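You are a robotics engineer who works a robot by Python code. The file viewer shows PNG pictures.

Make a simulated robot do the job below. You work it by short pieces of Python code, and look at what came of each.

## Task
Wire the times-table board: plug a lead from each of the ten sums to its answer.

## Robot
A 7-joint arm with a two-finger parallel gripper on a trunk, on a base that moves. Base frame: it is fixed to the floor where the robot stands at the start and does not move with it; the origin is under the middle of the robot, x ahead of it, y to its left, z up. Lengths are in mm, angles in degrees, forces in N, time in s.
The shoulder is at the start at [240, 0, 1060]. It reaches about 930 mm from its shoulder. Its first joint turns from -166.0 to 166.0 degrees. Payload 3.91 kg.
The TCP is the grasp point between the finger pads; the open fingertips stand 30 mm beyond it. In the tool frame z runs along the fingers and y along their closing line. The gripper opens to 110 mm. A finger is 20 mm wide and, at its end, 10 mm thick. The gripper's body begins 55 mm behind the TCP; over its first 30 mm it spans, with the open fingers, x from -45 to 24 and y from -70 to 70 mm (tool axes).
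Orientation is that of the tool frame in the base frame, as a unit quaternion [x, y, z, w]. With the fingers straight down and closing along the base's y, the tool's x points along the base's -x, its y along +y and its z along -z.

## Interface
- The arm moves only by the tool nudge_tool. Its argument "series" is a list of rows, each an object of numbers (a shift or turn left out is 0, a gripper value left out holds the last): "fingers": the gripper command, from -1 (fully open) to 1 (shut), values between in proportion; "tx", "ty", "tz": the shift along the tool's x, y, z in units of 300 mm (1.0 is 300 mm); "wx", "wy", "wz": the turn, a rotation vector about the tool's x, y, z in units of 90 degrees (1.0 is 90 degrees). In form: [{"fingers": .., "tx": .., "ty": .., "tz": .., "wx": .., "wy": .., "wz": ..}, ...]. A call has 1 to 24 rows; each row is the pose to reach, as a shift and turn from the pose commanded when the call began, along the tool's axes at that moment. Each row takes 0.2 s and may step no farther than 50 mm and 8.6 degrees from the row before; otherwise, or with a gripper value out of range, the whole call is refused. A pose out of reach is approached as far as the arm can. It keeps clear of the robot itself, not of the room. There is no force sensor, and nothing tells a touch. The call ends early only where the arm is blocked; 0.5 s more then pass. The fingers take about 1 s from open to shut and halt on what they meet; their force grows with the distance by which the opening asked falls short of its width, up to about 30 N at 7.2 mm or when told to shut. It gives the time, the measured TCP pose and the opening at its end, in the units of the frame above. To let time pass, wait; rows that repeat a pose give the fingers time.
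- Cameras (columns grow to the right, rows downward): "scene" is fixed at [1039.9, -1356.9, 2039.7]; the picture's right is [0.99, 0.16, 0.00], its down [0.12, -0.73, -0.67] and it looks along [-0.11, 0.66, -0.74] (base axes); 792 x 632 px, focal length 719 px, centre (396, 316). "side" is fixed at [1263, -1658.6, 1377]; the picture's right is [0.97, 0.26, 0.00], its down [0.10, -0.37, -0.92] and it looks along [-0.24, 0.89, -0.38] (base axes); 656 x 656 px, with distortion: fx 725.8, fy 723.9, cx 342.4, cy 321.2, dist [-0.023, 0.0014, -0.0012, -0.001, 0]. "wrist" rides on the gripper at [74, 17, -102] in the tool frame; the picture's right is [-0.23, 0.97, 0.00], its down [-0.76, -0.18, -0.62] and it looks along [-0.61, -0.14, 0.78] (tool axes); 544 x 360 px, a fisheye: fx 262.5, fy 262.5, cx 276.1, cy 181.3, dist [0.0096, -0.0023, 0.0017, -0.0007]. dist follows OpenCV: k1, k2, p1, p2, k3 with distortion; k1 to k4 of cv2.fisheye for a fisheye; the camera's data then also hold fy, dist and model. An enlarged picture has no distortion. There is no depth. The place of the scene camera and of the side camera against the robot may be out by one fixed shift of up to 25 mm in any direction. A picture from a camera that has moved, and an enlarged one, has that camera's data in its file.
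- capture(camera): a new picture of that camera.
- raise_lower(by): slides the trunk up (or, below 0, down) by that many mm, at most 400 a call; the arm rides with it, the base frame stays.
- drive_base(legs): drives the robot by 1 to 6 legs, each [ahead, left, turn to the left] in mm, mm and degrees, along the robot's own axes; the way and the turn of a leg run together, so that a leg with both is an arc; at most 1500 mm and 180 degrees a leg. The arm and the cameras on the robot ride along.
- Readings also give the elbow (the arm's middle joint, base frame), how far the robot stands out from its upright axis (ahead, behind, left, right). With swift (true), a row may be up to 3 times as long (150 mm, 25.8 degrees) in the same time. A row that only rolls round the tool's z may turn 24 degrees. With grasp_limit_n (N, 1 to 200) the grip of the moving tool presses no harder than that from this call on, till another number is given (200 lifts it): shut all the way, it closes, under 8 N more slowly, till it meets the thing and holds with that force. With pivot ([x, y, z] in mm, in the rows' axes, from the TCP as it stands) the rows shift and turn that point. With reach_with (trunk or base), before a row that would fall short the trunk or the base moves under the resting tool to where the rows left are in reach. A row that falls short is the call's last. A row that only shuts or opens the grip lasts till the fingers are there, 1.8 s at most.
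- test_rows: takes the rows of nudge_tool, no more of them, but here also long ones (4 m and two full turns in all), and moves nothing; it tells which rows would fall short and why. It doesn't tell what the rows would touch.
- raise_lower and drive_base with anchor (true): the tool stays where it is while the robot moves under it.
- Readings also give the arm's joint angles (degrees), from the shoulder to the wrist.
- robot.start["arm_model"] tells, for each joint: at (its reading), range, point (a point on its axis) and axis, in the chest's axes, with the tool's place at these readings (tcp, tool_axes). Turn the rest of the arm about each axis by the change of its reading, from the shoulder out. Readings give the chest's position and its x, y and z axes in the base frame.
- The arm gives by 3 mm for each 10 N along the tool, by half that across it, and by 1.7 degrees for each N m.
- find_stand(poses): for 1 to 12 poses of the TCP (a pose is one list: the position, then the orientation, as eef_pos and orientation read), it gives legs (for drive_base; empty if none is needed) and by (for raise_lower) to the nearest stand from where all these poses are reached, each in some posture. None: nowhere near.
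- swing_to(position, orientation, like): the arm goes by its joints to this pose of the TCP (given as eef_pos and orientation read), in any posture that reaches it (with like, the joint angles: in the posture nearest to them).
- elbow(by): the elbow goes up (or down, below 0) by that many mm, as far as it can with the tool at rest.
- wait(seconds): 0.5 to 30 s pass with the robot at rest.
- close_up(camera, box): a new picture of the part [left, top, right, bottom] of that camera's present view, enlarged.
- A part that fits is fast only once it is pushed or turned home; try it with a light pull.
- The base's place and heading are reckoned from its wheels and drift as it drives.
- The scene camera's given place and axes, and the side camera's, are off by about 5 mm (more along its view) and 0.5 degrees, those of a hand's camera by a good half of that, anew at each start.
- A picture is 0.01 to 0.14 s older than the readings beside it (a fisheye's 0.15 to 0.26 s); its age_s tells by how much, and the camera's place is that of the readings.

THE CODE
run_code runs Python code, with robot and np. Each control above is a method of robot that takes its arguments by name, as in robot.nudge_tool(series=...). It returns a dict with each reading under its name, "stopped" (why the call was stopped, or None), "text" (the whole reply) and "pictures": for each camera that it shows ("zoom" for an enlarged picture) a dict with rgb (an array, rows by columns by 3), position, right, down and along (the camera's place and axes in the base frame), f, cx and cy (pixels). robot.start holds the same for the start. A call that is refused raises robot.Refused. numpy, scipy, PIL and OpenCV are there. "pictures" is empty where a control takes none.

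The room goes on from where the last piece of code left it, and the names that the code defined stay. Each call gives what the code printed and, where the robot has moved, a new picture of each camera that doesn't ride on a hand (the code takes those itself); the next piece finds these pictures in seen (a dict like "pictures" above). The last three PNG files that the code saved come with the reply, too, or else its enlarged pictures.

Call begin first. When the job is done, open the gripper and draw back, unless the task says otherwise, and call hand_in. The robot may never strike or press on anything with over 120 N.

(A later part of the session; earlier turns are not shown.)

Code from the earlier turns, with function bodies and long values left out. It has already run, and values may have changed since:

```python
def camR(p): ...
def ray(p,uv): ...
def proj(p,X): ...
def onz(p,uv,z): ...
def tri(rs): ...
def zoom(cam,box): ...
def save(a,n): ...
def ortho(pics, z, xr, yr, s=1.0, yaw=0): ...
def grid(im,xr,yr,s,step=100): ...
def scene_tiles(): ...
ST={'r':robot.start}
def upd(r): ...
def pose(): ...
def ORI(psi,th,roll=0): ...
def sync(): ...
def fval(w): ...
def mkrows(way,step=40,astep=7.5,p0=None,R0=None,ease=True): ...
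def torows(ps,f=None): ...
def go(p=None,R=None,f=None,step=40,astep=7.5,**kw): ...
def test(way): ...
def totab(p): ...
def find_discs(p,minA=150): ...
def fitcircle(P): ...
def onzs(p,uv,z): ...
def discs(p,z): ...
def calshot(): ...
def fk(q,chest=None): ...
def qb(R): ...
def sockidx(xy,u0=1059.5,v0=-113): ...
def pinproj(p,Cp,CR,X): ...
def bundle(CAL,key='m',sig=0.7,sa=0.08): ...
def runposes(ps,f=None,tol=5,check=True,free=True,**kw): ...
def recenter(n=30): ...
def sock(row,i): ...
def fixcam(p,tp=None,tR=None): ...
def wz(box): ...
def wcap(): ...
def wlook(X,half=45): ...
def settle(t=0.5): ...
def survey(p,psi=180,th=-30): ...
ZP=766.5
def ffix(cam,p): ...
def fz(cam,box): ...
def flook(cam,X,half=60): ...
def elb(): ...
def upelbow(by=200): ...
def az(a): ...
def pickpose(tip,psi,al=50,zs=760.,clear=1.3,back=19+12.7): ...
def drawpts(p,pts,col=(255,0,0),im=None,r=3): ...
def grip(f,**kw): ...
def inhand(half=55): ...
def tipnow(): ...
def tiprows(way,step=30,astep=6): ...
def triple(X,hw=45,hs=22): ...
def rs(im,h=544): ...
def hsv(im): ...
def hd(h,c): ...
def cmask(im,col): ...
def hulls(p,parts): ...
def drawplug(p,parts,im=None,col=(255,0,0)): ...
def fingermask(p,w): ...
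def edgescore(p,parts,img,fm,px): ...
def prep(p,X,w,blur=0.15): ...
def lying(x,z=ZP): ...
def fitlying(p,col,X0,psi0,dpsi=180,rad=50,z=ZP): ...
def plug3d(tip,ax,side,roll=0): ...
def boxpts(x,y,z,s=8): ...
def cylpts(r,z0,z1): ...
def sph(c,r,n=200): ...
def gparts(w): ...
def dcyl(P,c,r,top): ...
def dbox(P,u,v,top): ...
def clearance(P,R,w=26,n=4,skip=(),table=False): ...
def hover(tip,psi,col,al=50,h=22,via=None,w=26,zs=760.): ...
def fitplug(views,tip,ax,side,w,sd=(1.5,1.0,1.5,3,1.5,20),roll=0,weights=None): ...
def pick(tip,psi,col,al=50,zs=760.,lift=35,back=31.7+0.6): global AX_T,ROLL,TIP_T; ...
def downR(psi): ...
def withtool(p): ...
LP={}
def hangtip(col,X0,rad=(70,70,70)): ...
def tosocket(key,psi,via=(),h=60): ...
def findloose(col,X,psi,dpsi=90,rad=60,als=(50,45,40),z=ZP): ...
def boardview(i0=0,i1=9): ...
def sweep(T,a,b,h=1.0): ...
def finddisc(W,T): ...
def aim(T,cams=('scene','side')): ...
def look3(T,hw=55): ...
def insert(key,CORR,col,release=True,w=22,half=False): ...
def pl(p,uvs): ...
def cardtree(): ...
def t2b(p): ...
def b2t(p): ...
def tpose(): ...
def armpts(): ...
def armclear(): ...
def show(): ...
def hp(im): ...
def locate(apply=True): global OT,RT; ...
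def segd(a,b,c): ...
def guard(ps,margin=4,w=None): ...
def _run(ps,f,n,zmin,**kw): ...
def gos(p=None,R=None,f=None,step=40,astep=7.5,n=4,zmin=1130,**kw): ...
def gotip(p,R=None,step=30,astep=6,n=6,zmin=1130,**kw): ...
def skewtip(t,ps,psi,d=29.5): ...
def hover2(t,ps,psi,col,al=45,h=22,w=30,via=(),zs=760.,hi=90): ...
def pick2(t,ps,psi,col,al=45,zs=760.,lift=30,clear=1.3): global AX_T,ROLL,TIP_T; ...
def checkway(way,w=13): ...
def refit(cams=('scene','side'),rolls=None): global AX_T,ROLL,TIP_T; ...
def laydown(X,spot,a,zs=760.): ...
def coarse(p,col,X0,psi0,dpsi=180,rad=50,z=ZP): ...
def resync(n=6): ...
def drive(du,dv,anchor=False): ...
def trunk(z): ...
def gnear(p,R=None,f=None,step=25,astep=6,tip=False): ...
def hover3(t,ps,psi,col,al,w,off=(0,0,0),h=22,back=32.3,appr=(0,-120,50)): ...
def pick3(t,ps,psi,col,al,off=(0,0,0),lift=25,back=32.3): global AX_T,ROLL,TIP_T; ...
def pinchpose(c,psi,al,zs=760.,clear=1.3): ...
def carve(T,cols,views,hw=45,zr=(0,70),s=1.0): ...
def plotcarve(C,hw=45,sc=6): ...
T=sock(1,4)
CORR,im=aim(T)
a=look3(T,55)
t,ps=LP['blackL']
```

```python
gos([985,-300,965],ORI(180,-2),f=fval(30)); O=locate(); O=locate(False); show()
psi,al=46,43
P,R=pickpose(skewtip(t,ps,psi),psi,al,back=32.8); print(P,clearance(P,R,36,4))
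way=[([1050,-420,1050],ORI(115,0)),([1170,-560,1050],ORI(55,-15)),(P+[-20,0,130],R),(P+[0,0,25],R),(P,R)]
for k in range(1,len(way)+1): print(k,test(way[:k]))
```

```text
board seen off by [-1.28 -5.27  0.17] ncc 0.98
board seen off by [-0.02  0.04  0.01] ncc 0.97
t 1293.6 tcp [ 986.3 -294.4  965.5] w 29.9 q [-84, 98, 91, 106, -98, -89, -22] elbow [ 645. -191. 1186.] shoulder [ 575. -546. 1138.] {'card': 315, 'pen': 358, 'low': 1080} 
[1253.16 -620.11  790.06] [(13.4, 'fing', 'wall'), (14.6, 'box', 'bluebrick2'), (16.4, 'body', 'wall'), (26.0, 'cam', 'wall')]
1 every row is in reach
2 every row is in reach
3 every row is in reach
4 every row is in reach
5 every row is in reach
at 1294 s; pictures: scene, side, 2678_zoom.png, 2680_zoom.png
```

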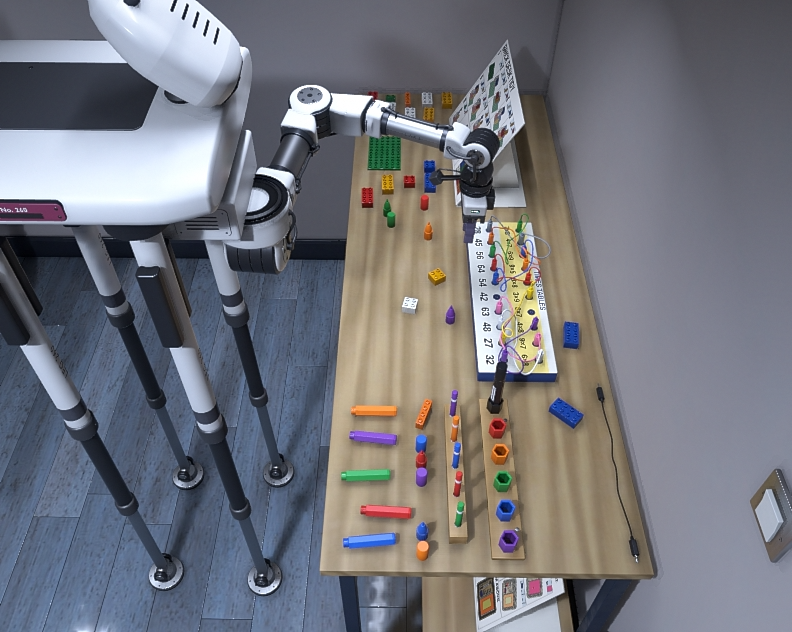

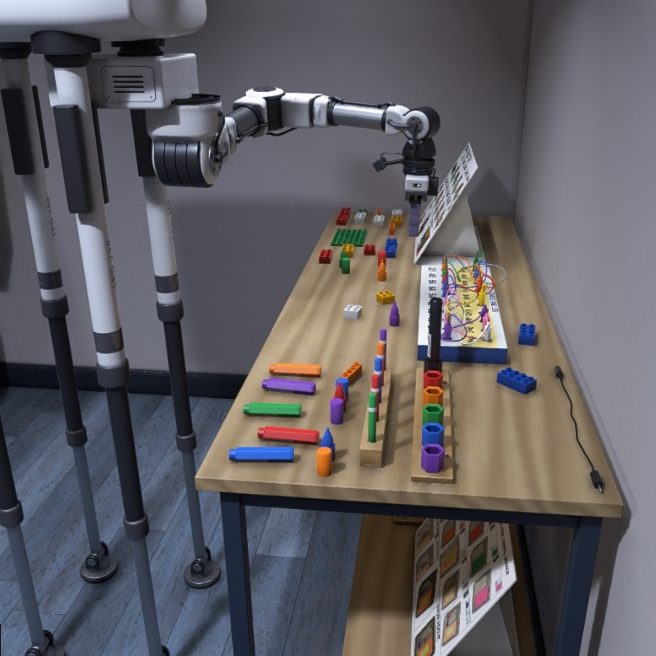

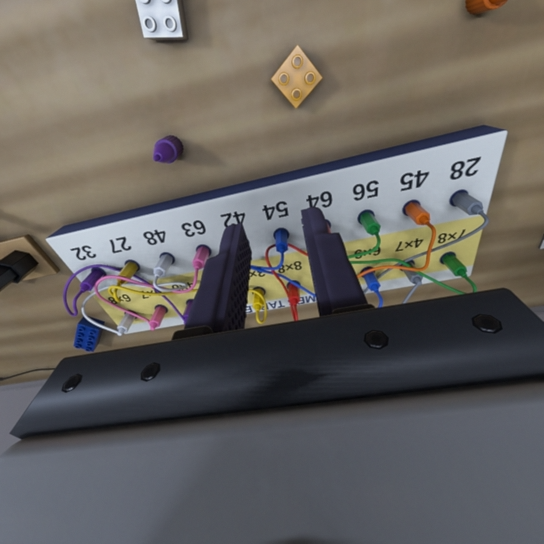

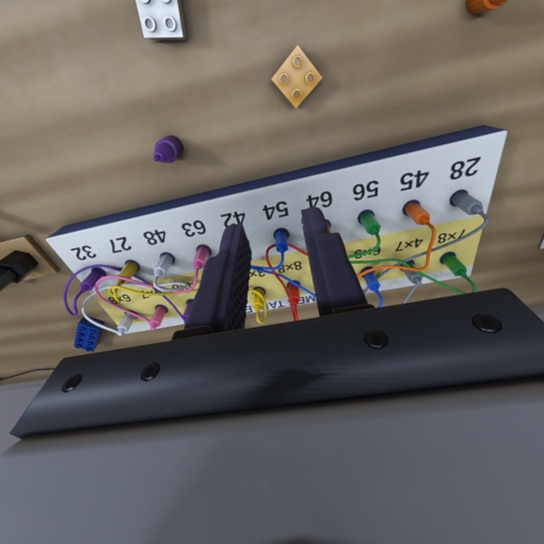

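```python
trunk(1200); show()
for p,r in way[:2]: gos(p,r,f=fval(36)); show()
gnear(*way[2]); upelbow(120); settle(); show()
A=wlook(t-az(ps)*25,58); t2,ps2,im=fitlying(A,'black',t-az(ps)*28,ps,12,10); save(im,'a.png')
save(np.hstack([flook('scene',np.array([1160,-660,880.]),150)['rgb'],flook('side',np.array([1160,-660,900.]),150)['rgb'][:632]]),'c.png')
```

```text
trunk None
recenter 6 [ 0.43 -1.25  0.57] [ 0.06 -0.   -0.  ] sd [0.68 0.75 0.77] [0.06 0.   0.  ]
t 1298.7 tcp [ 987.6 -294.6  966.4] w 29.9 q [-84, 96, 94, 106, -95, -86, -22] elbow [ 648. -193. 1203.] shoulder [ 575. -547. 1169.] {'card': 316, 'pen': 358, 'low': 1111} 
t 1302.1 tcp [1050.6 -420.1 1049.2] w 36.0 q [-67, 100, 85, 104, -100, -93, 28] elbow [ 747. -232. 1232.] shoulder [ 574. -544. 1170.] {'card': 413, 'pen': 336, 'low': 1112} 
t 1305.2 tcp [1171.7 -558.3 1050.6] w 36.0 q [-37, 102, 91, 85, -88, -94, 78] elbow [ 877. -357. 1240.] shoulder [ 574. -546. 1165.] {'card': 445, 'pen': 277, 'low': 1107} 
t 1311.2 tcp [1233.6 -617.5  918. ] w 36.0 q [-6, 114, 142, 80, -83, -63, 59] elbow [ 917. -529. 1281.] shoulder [ 574. -545. 1166.] {'card': 584, 'pen': 125, 'low': 1010} 
black coarse 0.50 [1271.34 -573.07  766.5 ] 78.25118280687823 fine 16.1 [1271.28 -573.24  766.5 ] 78.3
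at 1311 s; pictures: scene, side, a.png, c.png
```

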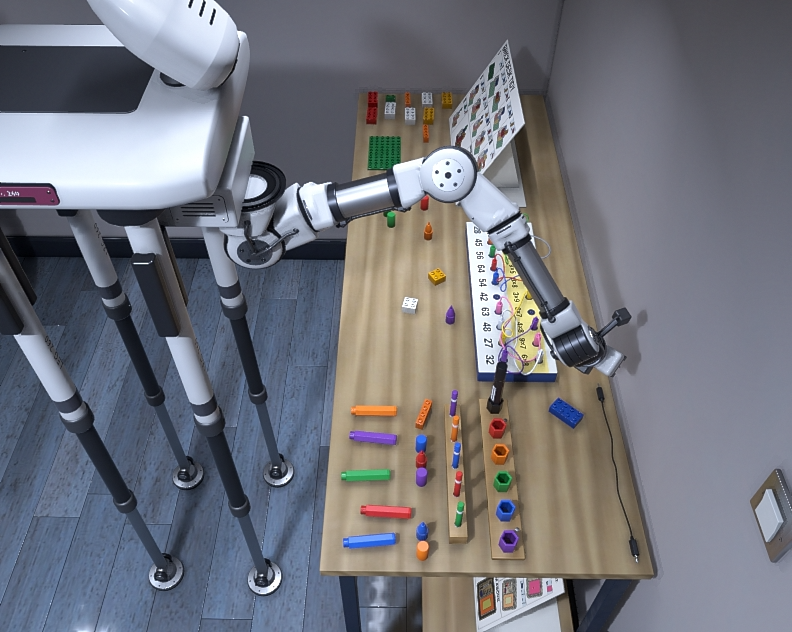

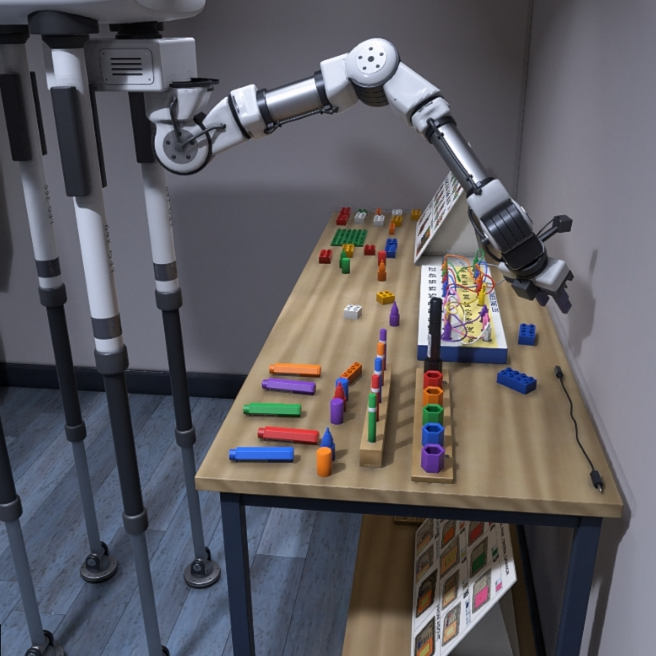

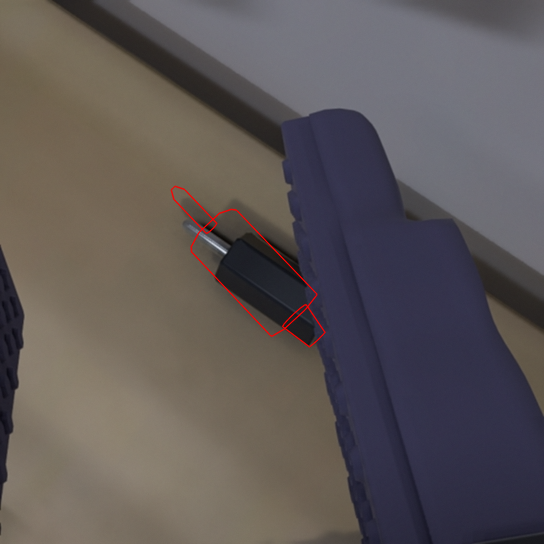

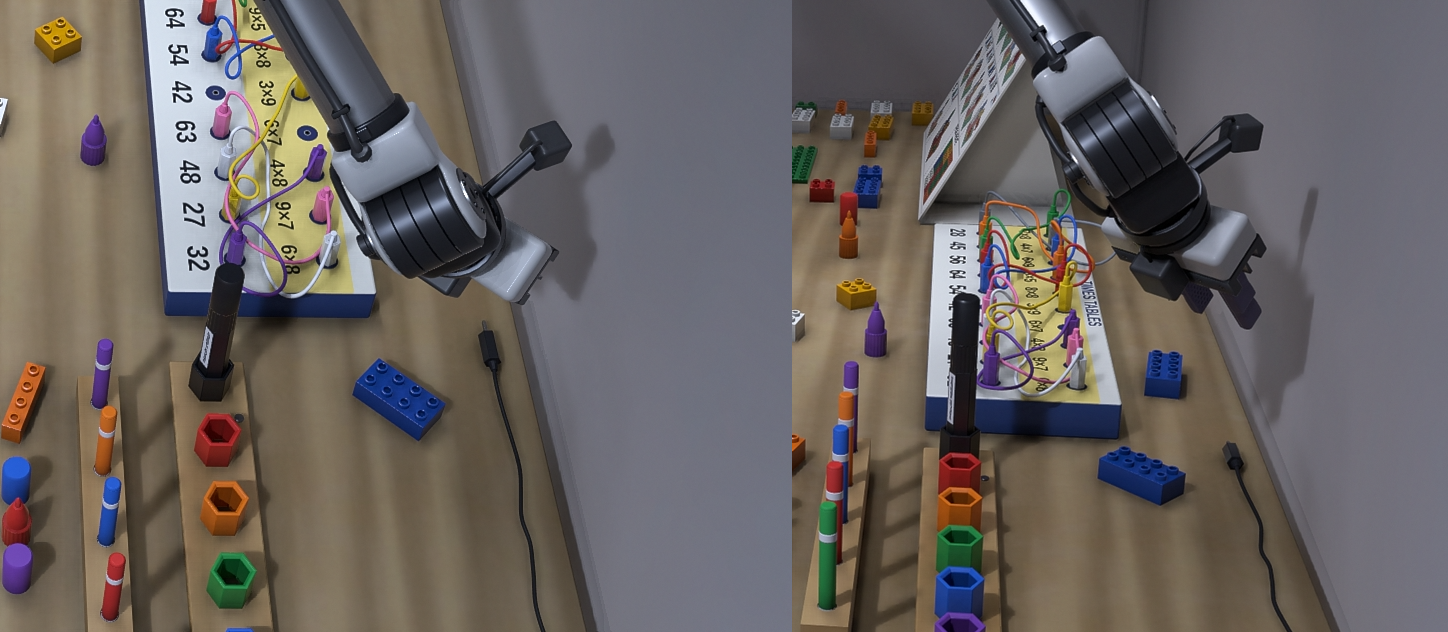

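```python
t2,ps2,im0=fitlying(A,'none',t-az(ps)*28,ps,12,10)
gnear(P+[-8,0,70],R); show(); gnear(P+[-2,0,28],R,step=12); settle(); show(); print(tpose()[0]-ST['cp'])
A=wlook(t-az(ps)*25,58); t2,ps2,im=fitlying(A,'none',t-az(ps)*28,ps,12,10); save(np.hstack([im0,im]),'a.png')
save(np.hstack([flook('scene',np.array([1180,-660,850.]),140)['rgb'],flook('side',np.array([1180,-660,870.]),140)['rgb'][:632]]),'c.png')
```

```text
none coarse 0.00 [1264.45 -578.78  766.5 ] 90.25118280687823 fine 37.6 [1265.94 -580.55  766.5 ] 90.1
t 1313.3 tcp [1244.6 -620.3  857.8] w 36.0 q [-9, 102, 136, 73, -73, -66, 60] elbow [ 931. -513. 1213.] shoulder [ 574. -544. 1163.] {'card': 540, 'pen': 82, 'low': 951} 
t 1317.0 tcp [1250.9 -619.2  815.5] w 36.0 q [-2, 102, 147, 69, -80, -59, 58] elbow [ 934. -553. 1196.] shoulder [ 575. -546. 1153.] {'card': 570, 'pen': 58, 'low': 909} 
[-0.26  0.94 -2.56]
none coarse 0.00 [1264.45 -578.78  766.5 ] 90.25118280687823 fine 35.4 [1267.08 -579.29  766.5 ] 89.6
at 1317 s; pictures: scene, side, a.png, c.png
```

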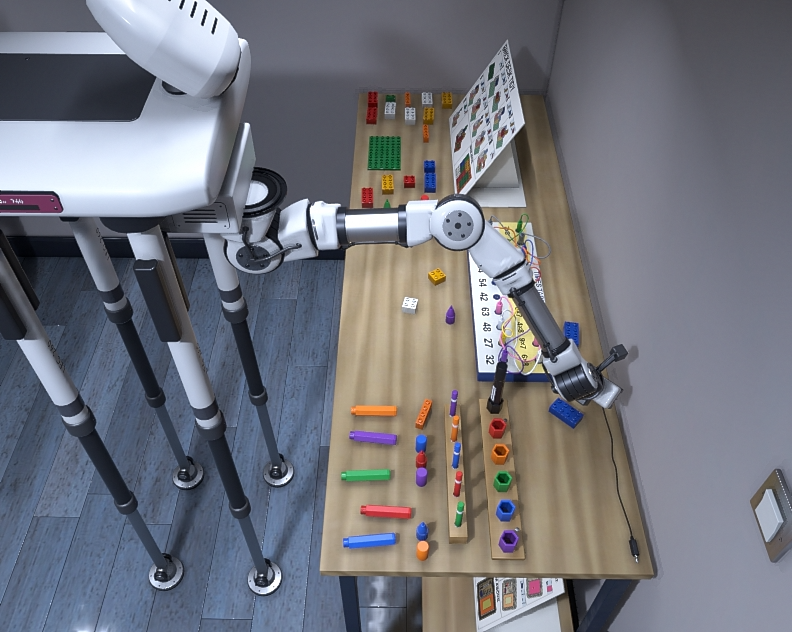

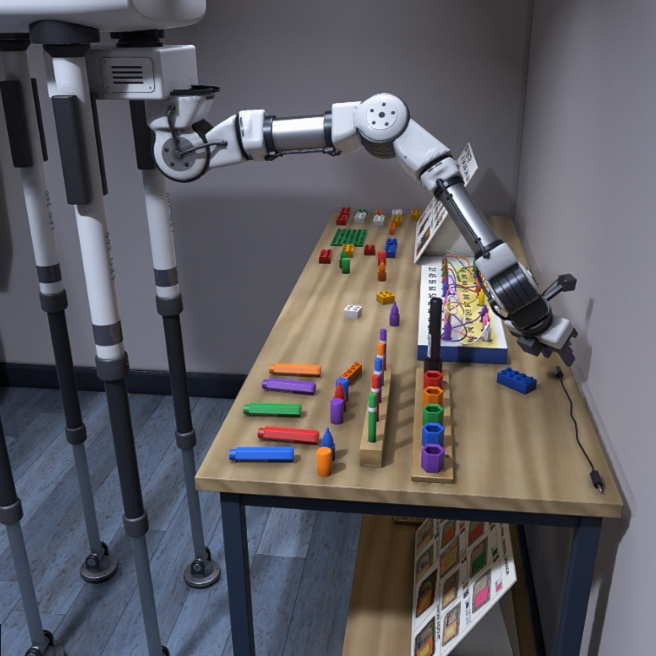

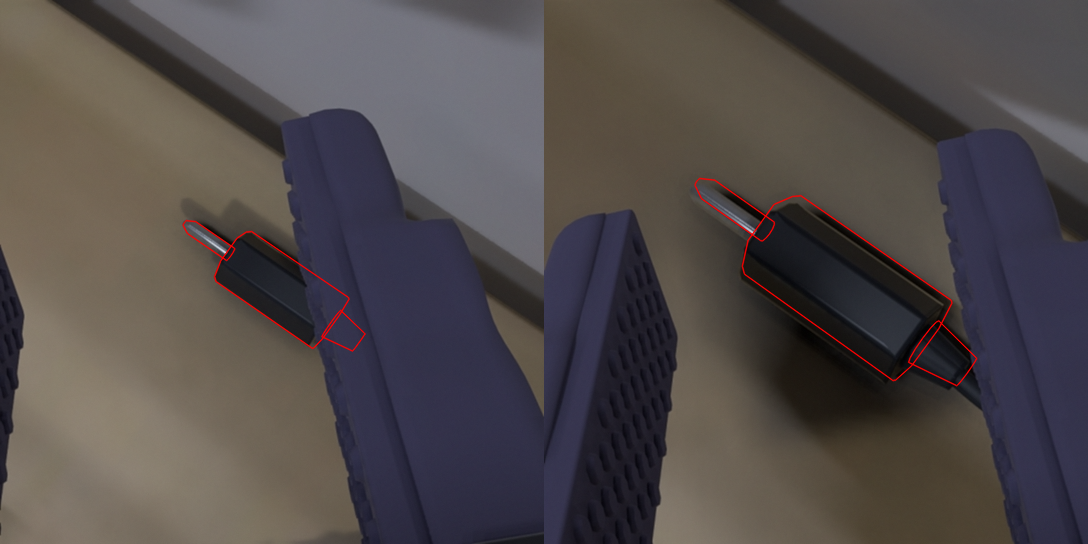

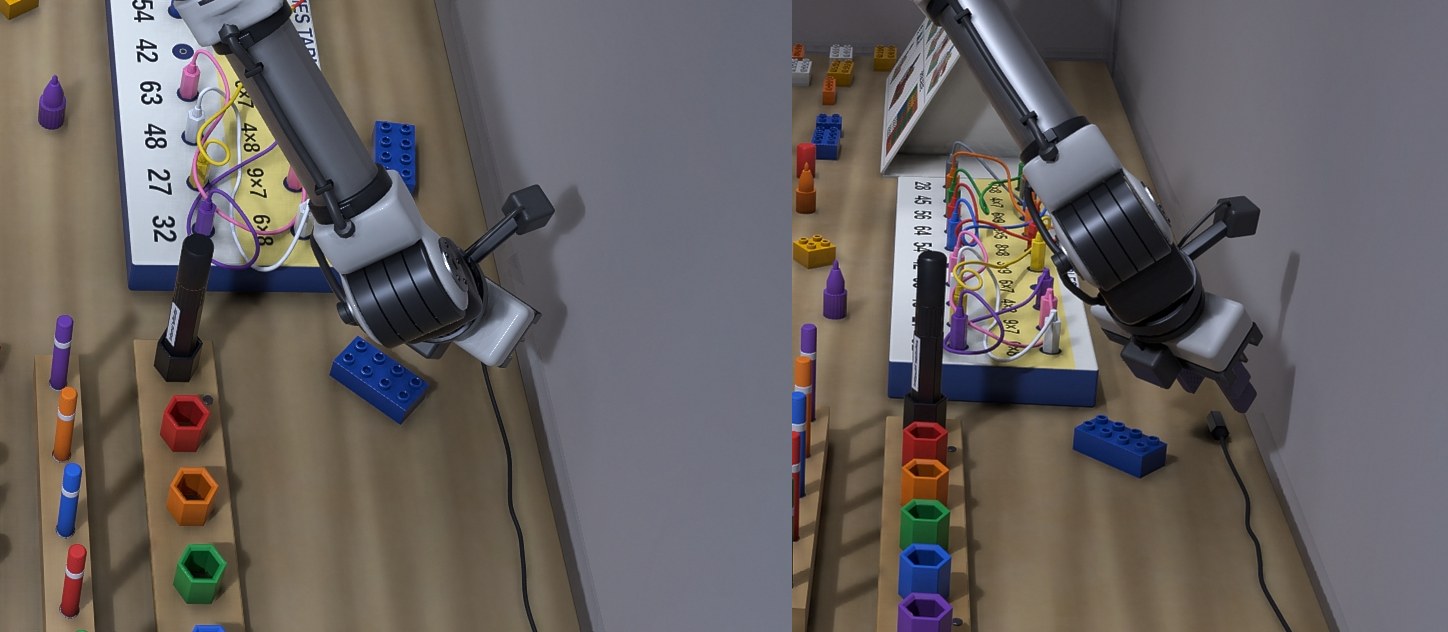

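```python
t=np.array([1266.2,-580.0,ZP]); ps=89.8
off=az(psi+90)*4+[0,0,1.5]
P,R=pickpose(skewtip(t,ps,psi)+off,psi,al,back=32.8); P[2]+=1.5; print(P,clearance(P,R,42,4))
go(P+[0,0,22],R,f=fval(42),step=8); grip(fval(42)); go(P+[0,0,10],R,step=6); show(); go(P+[0,0,4],R,step=4,free=False); settle(); print(tpose()[0]-ST['cp'])
go(P,R,step=3,free=False); settle(); print(tpose()[0]-ST['cp']); show()
a=wlook(t-az(ps)*25,58)['rgb']
b=flook('side',np.array([1250,-620,790.]),60)['rgb'][:544]
save(np.hstack([a,b]),'a.png')
```

```text
[1251.8  -618.55  791.56] [(12.6, 'fing', 'wall'), (16.1, 'box', 'bluebrick2'), (17.7, 'body', 'wall'), (27.4, 'cam', 'wall')]
t 1319.0 tcp [1252.6 -617.1  800.4] w 42.0 q [-4, 99, 142, 68, -75, -62, 58] elbow [ 935. -540. 1174.] shoulder [ 574. -546. 1147.] {'card': 553, 'pen': 44, 'low': 894} 
[-0.43  0.52 -2.76]
[-0.39  0.11 -1.56]
t 1321.7 tcp [1251.4 -618.4  790. ] w 42.0 q [-7, 96, 137, 67, -70, -64, 59] elbow [ 935. -530. 1153.] shoulder [ 574. -546. 1144.] {'card': 539, 'pen': 32, 'low': 882}
at 1322 s; pictures: scene, side, a.png
```

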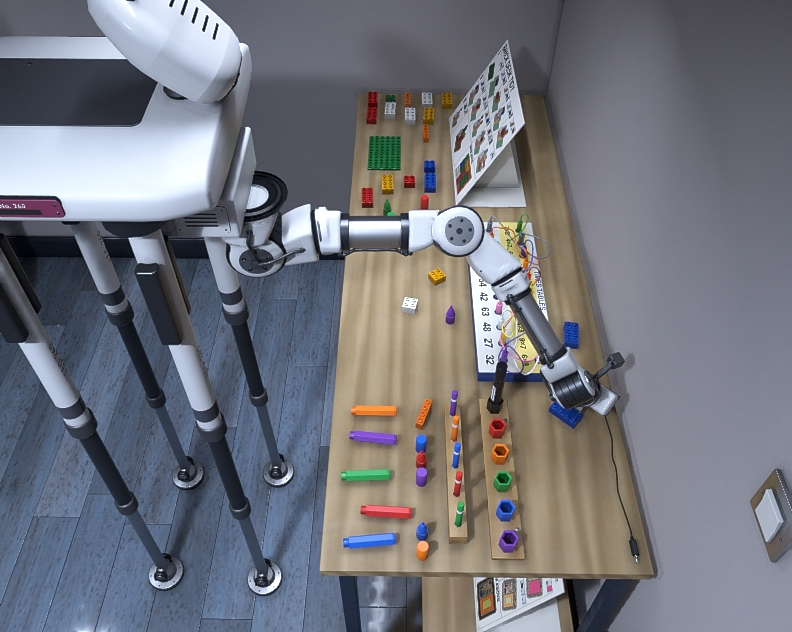

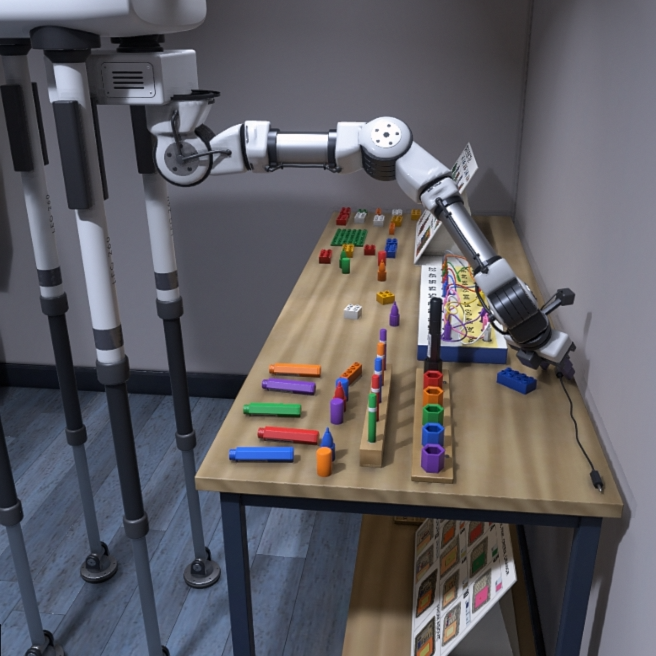

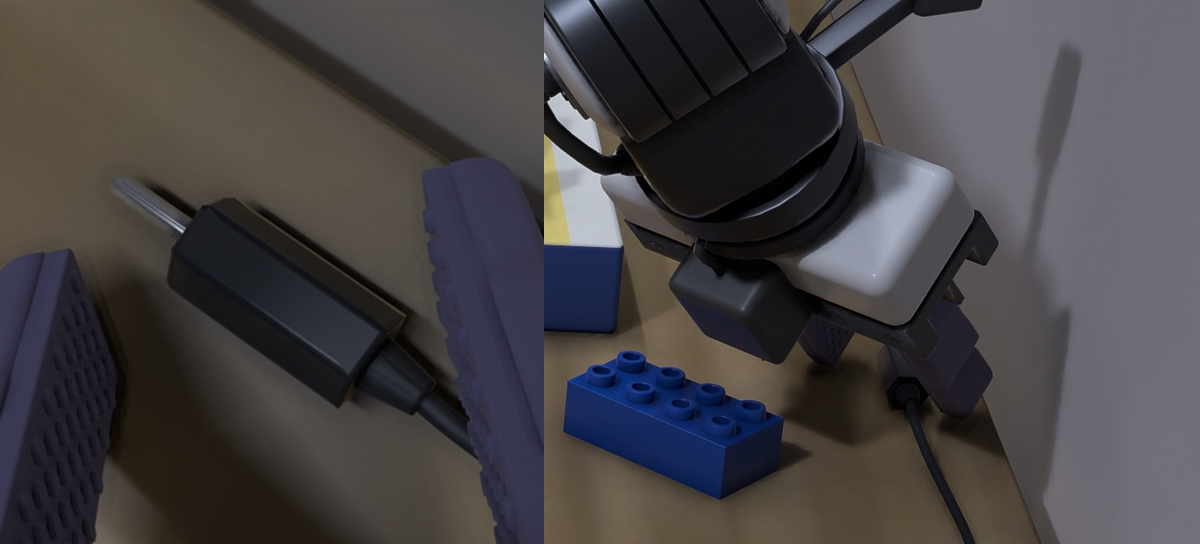

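```python
ims=[]
for w in (30,22):
    grip(fval(w)); settle(); ims.append(wlook(t-az(ps)*25,58)['rgb']); print(ST['r']['width'])
save(np.hstack(ims),'a.png'); show()
```

```text
30.0
21.9
t 1324.1 tcp [1251.4 -618.4  790. ] w 21.9 q [-7, 96, 137, 67, -70, -64, 59] elbow [ 935. -530. 1153.] shoulder [ 574. -546. 1144.] {'card': 539, 'pen': 32, 'low': 882}
at 1324 s; pictures: scene, side, a.png
```

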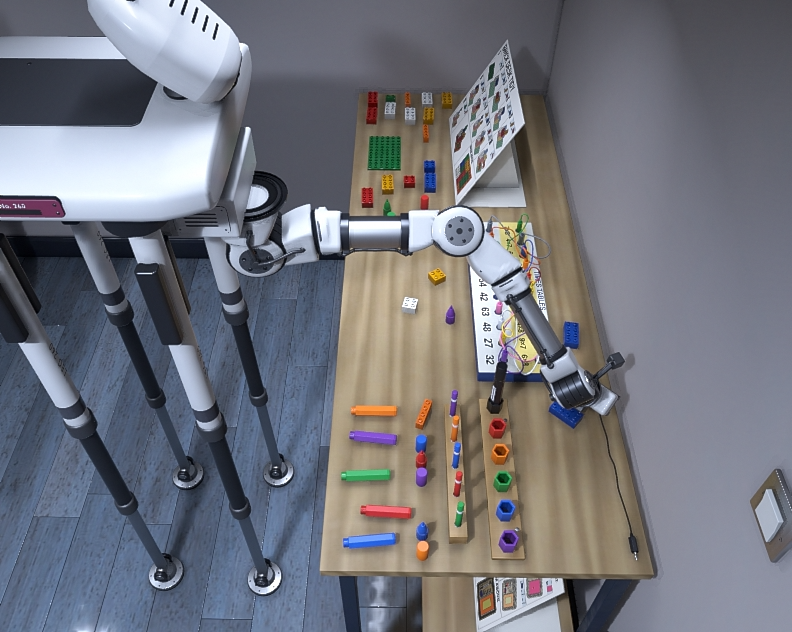

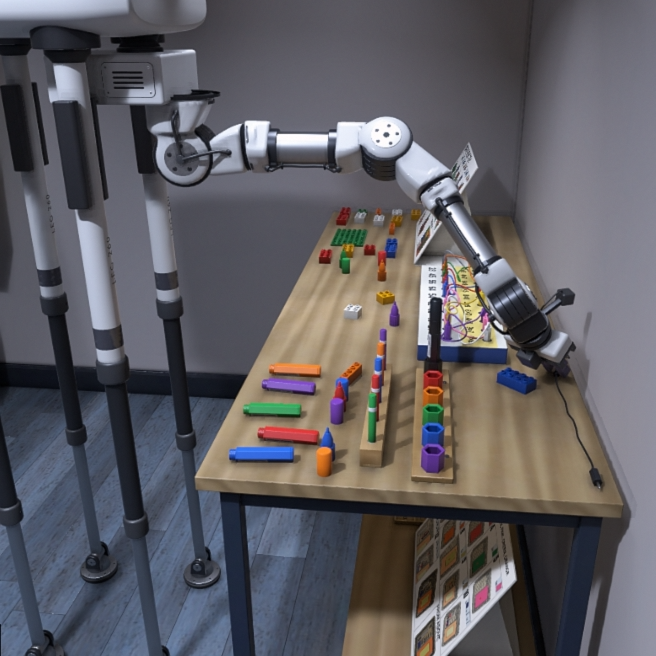

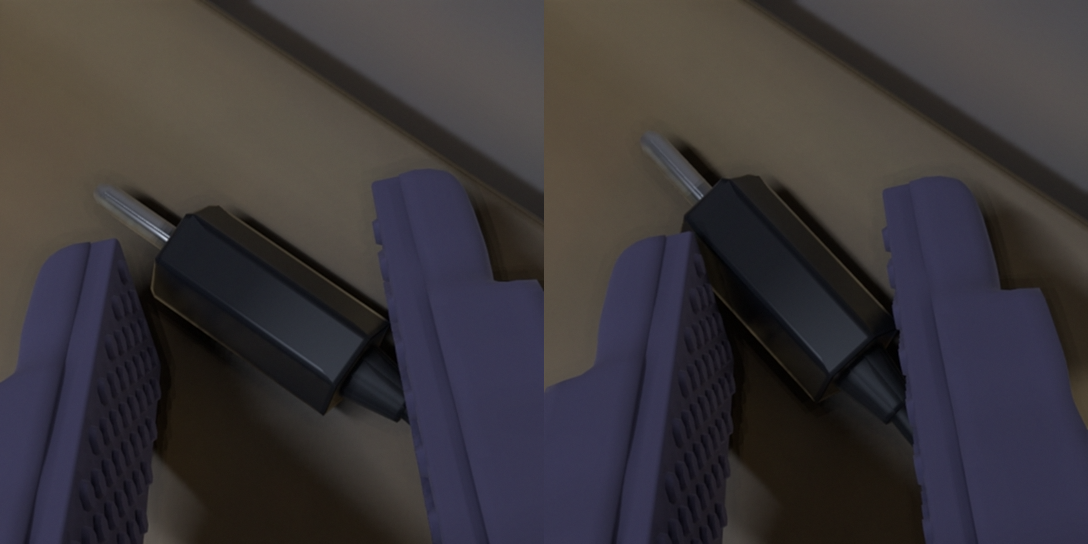

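```python
grip(fval(16)); settle(); a=wlook(t-az(ps)*25,58); print(ST['r']['width'])
c=P+R@np.array([-10,0,30.]); print('corner',c)
tg=np.array([c[0],c[1],ZP])+az(psi+4)*37
t2,ps2,im=fitlying(a,'none',tg-az(psi+4)*28,psi+4,12,10)
save(np.hstack([a['rgb'],im]),'a.png'); print('tip ahead of corner',(t2-c)@az(psi),'lateral',(t2-c)@az(psi+90))
```

```text
15.9
corner [1260.93 -609.1   762.8 ]
none coarse 0.00 [1284.71 -580.75  766.5 ] 50 fine 38.8 [1286.13 -576.82  766.5 ] 53.0
tip ahead of corner 40.719342270291904 lateral 4.290336933553862
at 1326 s; pictures: scene, side, a.png
```

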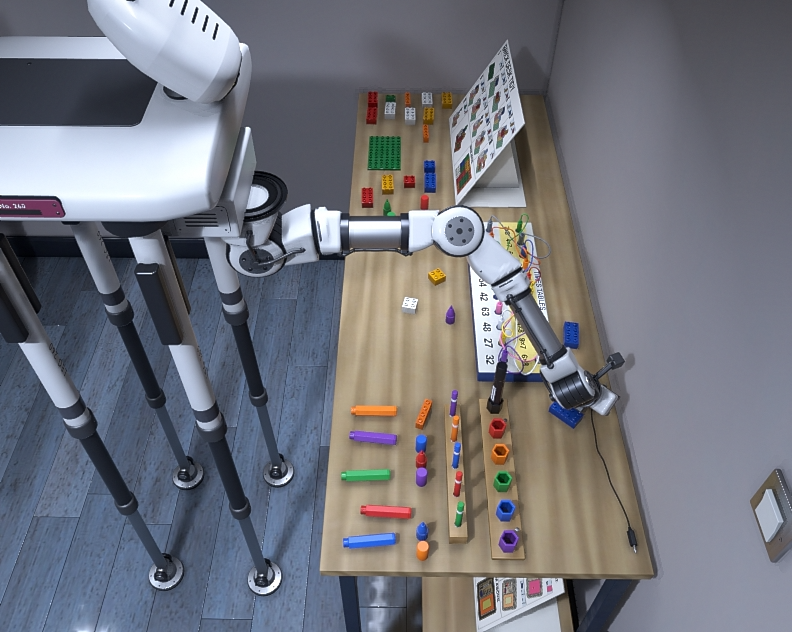

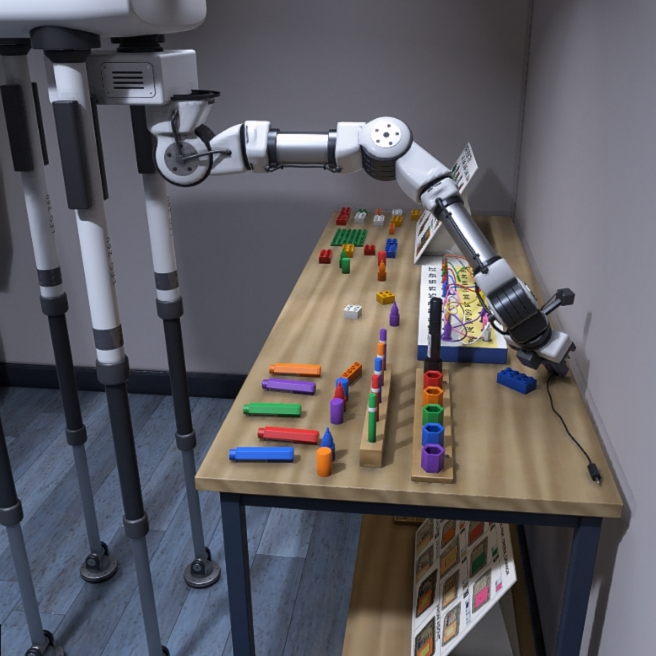

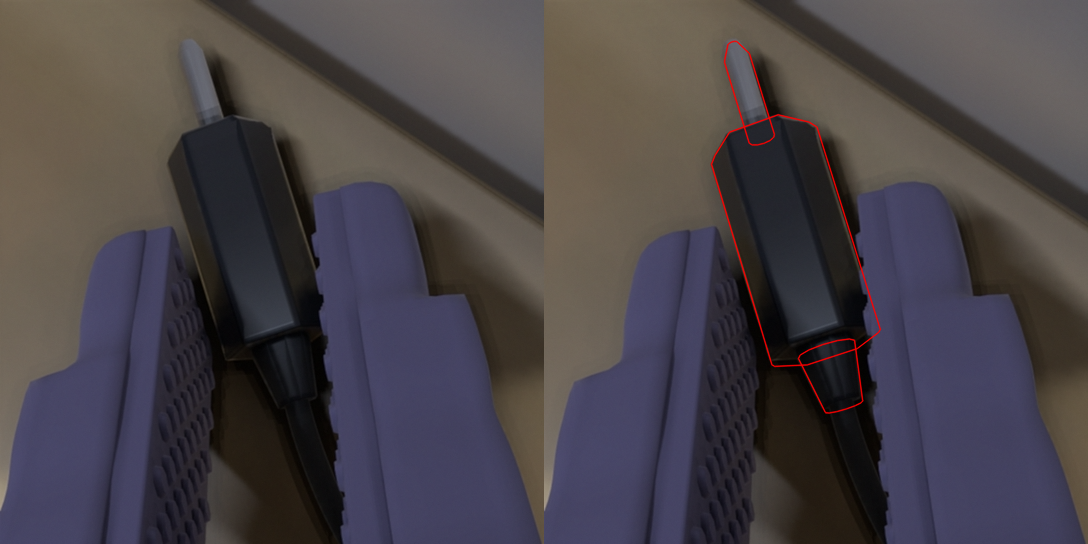

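```python
grip(fval(23)); settle(); a=wlook(t-az(ps)*25,58)
t3,ps3,im=fitlying(a,'none',t2-az(ps2+3)*28,ps2+3,12,10)
P2,R=pickpose(skewtip(t3,ps3,psi),psi,al,back=32.5); P2[2]=P[2]; print(P2-P,clearance(P2,R,23,4))
save(im,'a.png')
```

```text
none coarse 0.00 [1286.13 -576.82  766.5 ] 55.951302101226574 fine 35.3 [1285.53 -575.74  766.5 ] 56.7
[6.31 6.55 0.  ] [(11.4, 'body', 'wall'), (13.1, 'fing', 'wall'), (16.1, 'box', 'bluebrick2'), (21.1, 'cam', 'wall')]
at 1327 s; pictures: scene, side, a.png
```

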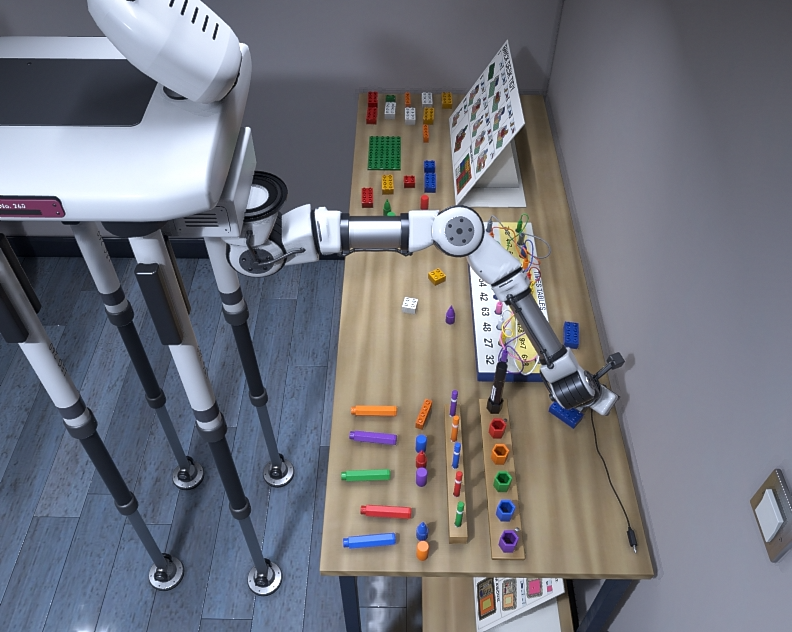

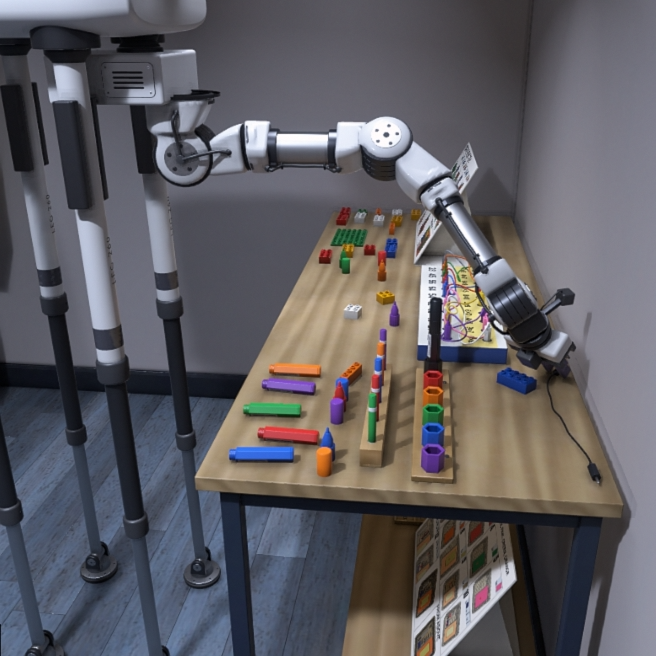

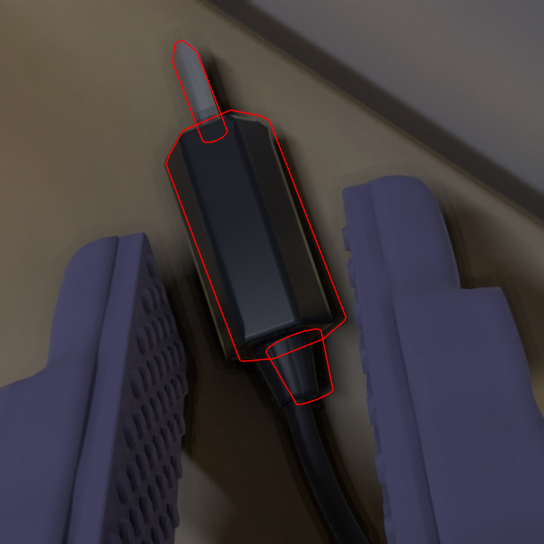

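```python
P2=P+[4.7,6.7,0]
go(P2,R,step=3,free=False); settle(); print(tpose()[0]-ST['cp'],armclear())
a=wlook(t-az(ps)*25,58)['rgb']
print('w',grip(1.0)); settle()
Pm=P2-[0,0,1.5]
TIP_T=R.T@(skewtip(t2,ps2,psi)-Pm); TIP_T[1]=0; AX_T=R.T@az(psi); print(TIP_T)
gnear(P2+[-4,0,30],R,step=10); settle()
B=inhand(58); w=ST['r']['width']
tt,aa,ROLL,ims=fitplug([B],tipnow(),R@AX_T,R[:,1],w,sd=(4,1,0.7,2,2,20),roll=30 if w<12 else 0)
TIP_T=R.T@(tt-ST['cp']); AX_T=R.T@aa; print('held',TIP_T,AX_T,'w',w); show()
save(np.hstack([a,ims[0]]),'a.png')
```

```text
[ 0.21 -0.2  -3.06] {'card': 534, 'pen': 32, 'low': 882}
w 13.1
[17.57  0.   48.6 ]
  fit [-0.37  0.17  0.05  0.28  1.22 -0.81] score 30.5
held [17.36  0.81 48.27] [0.73 0.02 0.68] w 13.1
t 1333.8 tcp [1253.5 -609.9  817.8] w 13.1 q [-4, 103, 144, 71, -79, -60, 59] elbow [ 932. -536. 1193.] shoulder [ 574. -545. 1138.] {'card': 555, 'pen': 56, 'low': 911}
at 1334 s; pictures: scene, side, a.png
```

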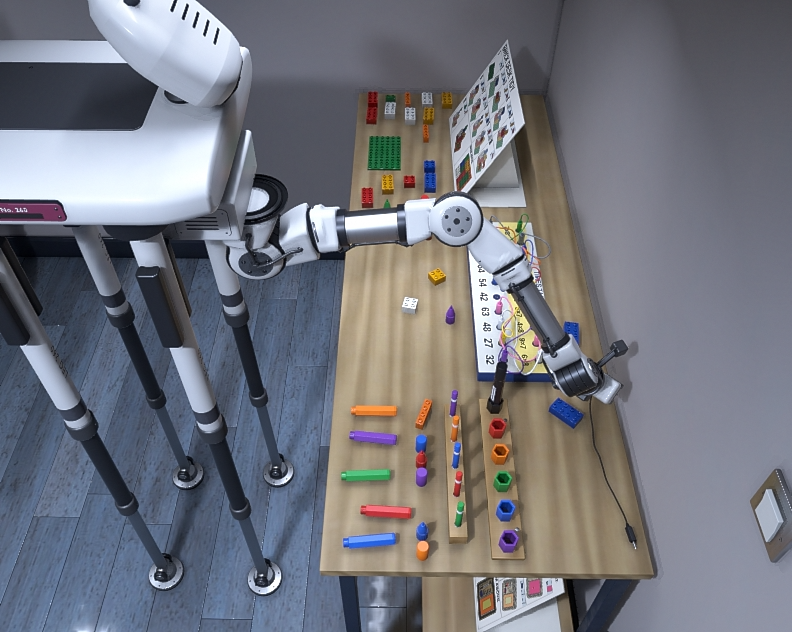

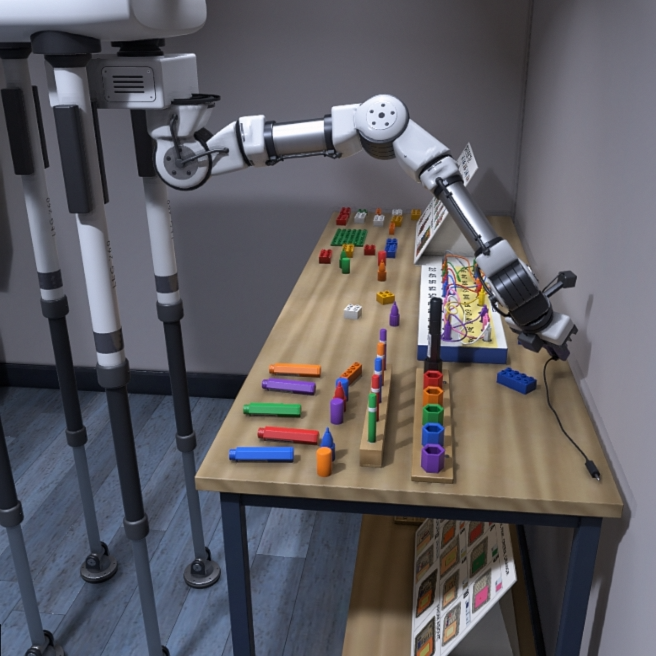

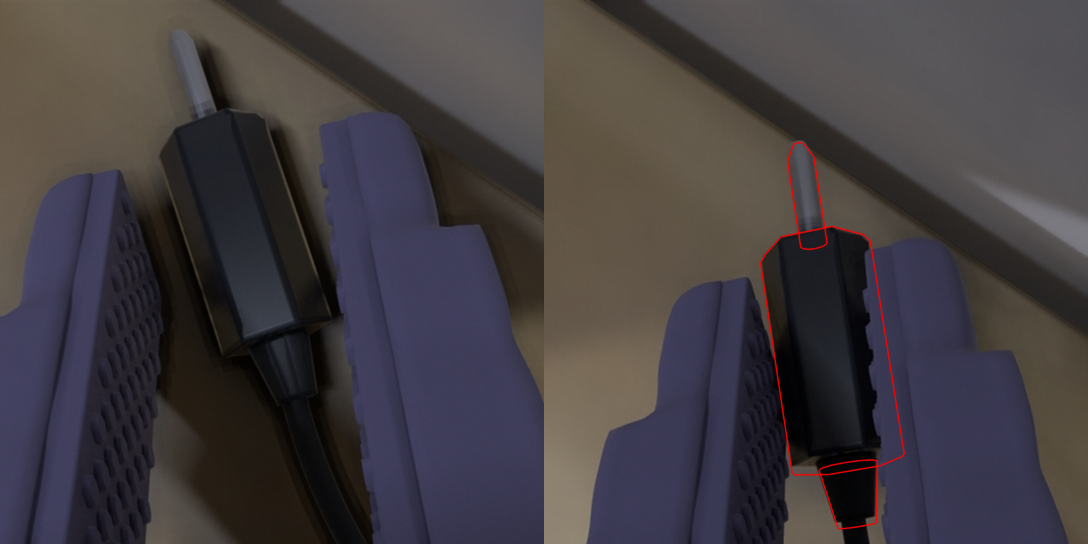

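```python
way=[([1255,-620,900],ORI(50,-32)),([1220,-720,990],ORI(62,-12)),([1200,-760,1045],ORI(75,4)),([1180,-760,1130],ORI(80,8)),([1130,-760,1195],ORI(85,12))]
checkway(way)
gnear(*way[0],step=18,tip=True); show(); gnear(*way[1],step=15,tip=True); show(); gotip(*way[2],step=8); settle(); show()
save(np.hstack([flook('scene',np.array([1180,-760,850.]),160)['rgb'],flook('side',np.array([1180,-760,900.]),160)['rgb'][:632]]),'c.png')
```

```text
[1255 -620  900] (19.1, 'body', 'wall') rear [1222. -658.  909.]
[1220 -720  990] (29.6, 'body', 'wall') rear [1198. -758. 1016.]
[1200 -760 1045] (32.0, 'body', 'wall') rear [1190. -793. 1082.]
[1180 -760 1130] (38.0, 'body', 'wall') rear [1173. -792. 1169.]
[1130 -760 1195] (62.8, 'body', 'wall') rear [1126. -789. 1237.]
every row is in reach
t 1336.8 tcp [1228.1 -649.1  929.5] w 13.1 q [-14, 106, 119, 75, -83, -78, 69] elbow [ 922. -490. 1223.] shoulder [ 574. -545. 1137.] {'card': 526, 'pen': 159, 'low': 1045} 
t 1341.6 tcp [1207.8 -743.2 1029.9] w 13.1 q [-7, 108, 106, 58, -102, -91, 70] elbow [ 921. -536. 1240.] shoulder [ 574. -544. 1140.] {'card': 573, 'pen': 256, 'low': 1082} 
t 1344.9 tcp [1195.7 -772.7 1092.8] w 13.1 q [-7, 109, 98, 51, -113, -94, 61] elbow [ 917. -535. 1249.] shoulder [ 574. -544. 1140.] {'card': 577, 'pen': 285, 'low': 1082}
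at 1345 s; pictures: scene, side, c.png
```

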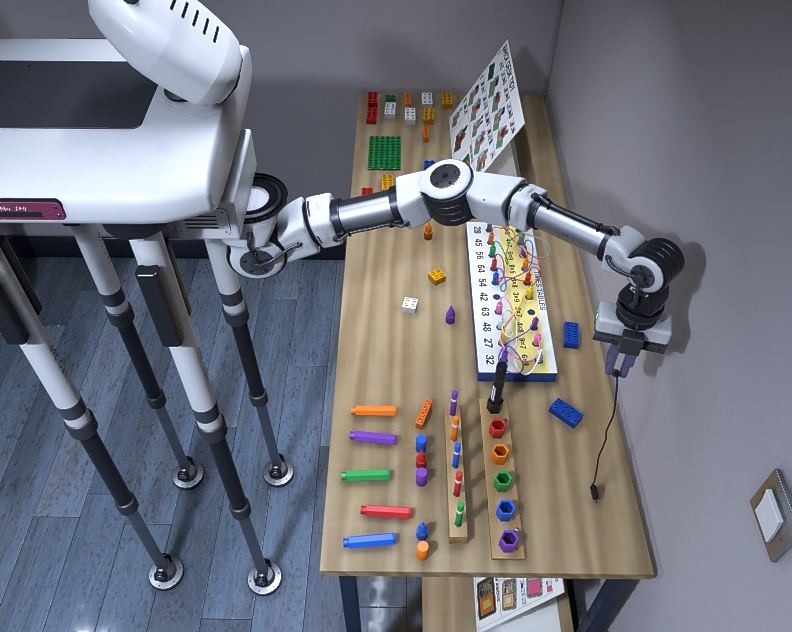

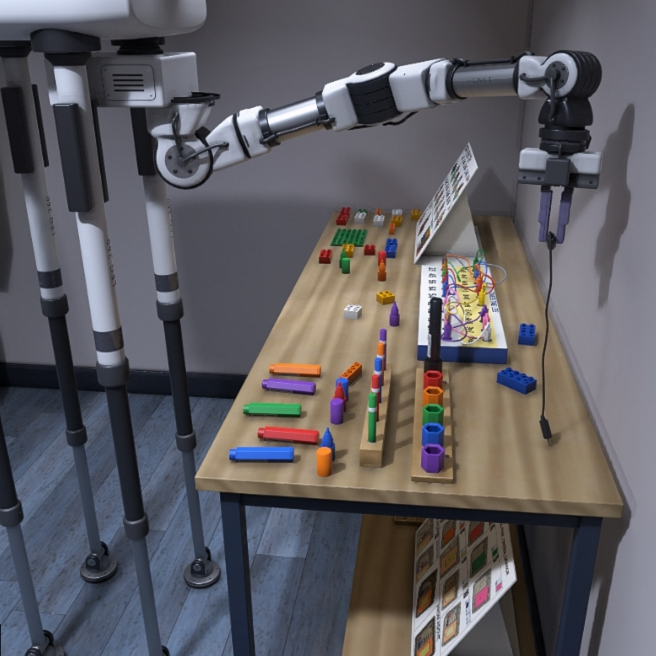

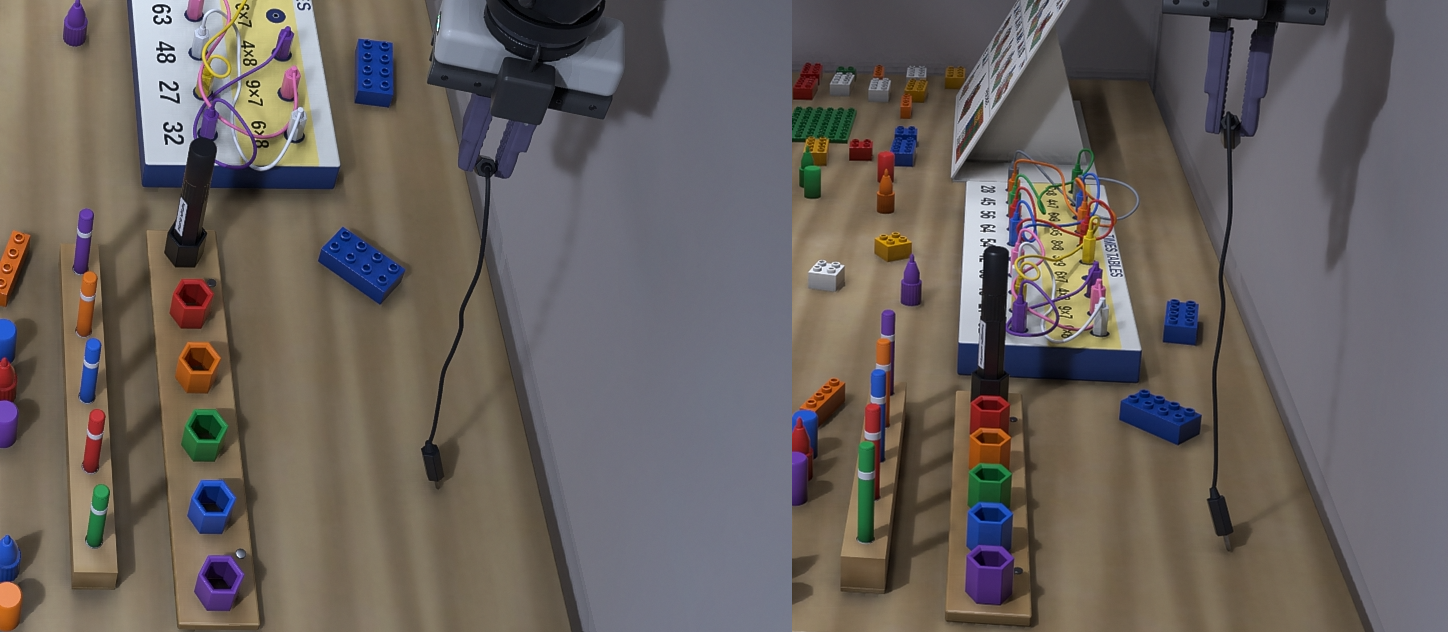

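```python
gotip([1190,-765,1075],ORI(77,6),step=5); gotip(*way[3],step=10); gotip([1140,-755,1205],ORI(85,12),step=12); robot.wait(seconds=4); show()
w2=[([1000,-750,1210],ORI(88,12)),([850,-740,1205],ORI(88,12)),([840,-450,1170],ORI(88,12)),([812,-225,1130],ORI(88,12))]
checkway(w2)
a=np.hstack([flook('scene',np.array([1100,-780,950.]),190)['rgb'],flook('side',np.array([1100,-780,1000.]),190)['rgb'][:632]]); save(a,'c.png')
```

```text
t 1352.7 tcp [1140.1 -761.5 1255.5] w 13.1 q [-14, 119, 85, 54, -121, -102, 47] elbow [ 889. -503. 1318.] shoulder [ 575. -545. 1142.] {'card': 588, 'pen': 370, 'low': 1084} 
[1000 -750 1210] (111.3, 'body', 'wall') rear [ 998. -779. 1252.]
[ 850 -740 1205] (254.2, 'body', 'wall') rear [ 848. -769. 1247.]
[ 840 -450 1170] (328.5, 'fing', 'pen') rear [ 838. -479. 1212.]
[ 812 -225 1130] (358.9, 'fing', 'orangecone') rear [ 810. -254. 1172.]
every row is in reach
at 1357 s; pictures: scene, side, c.png
```

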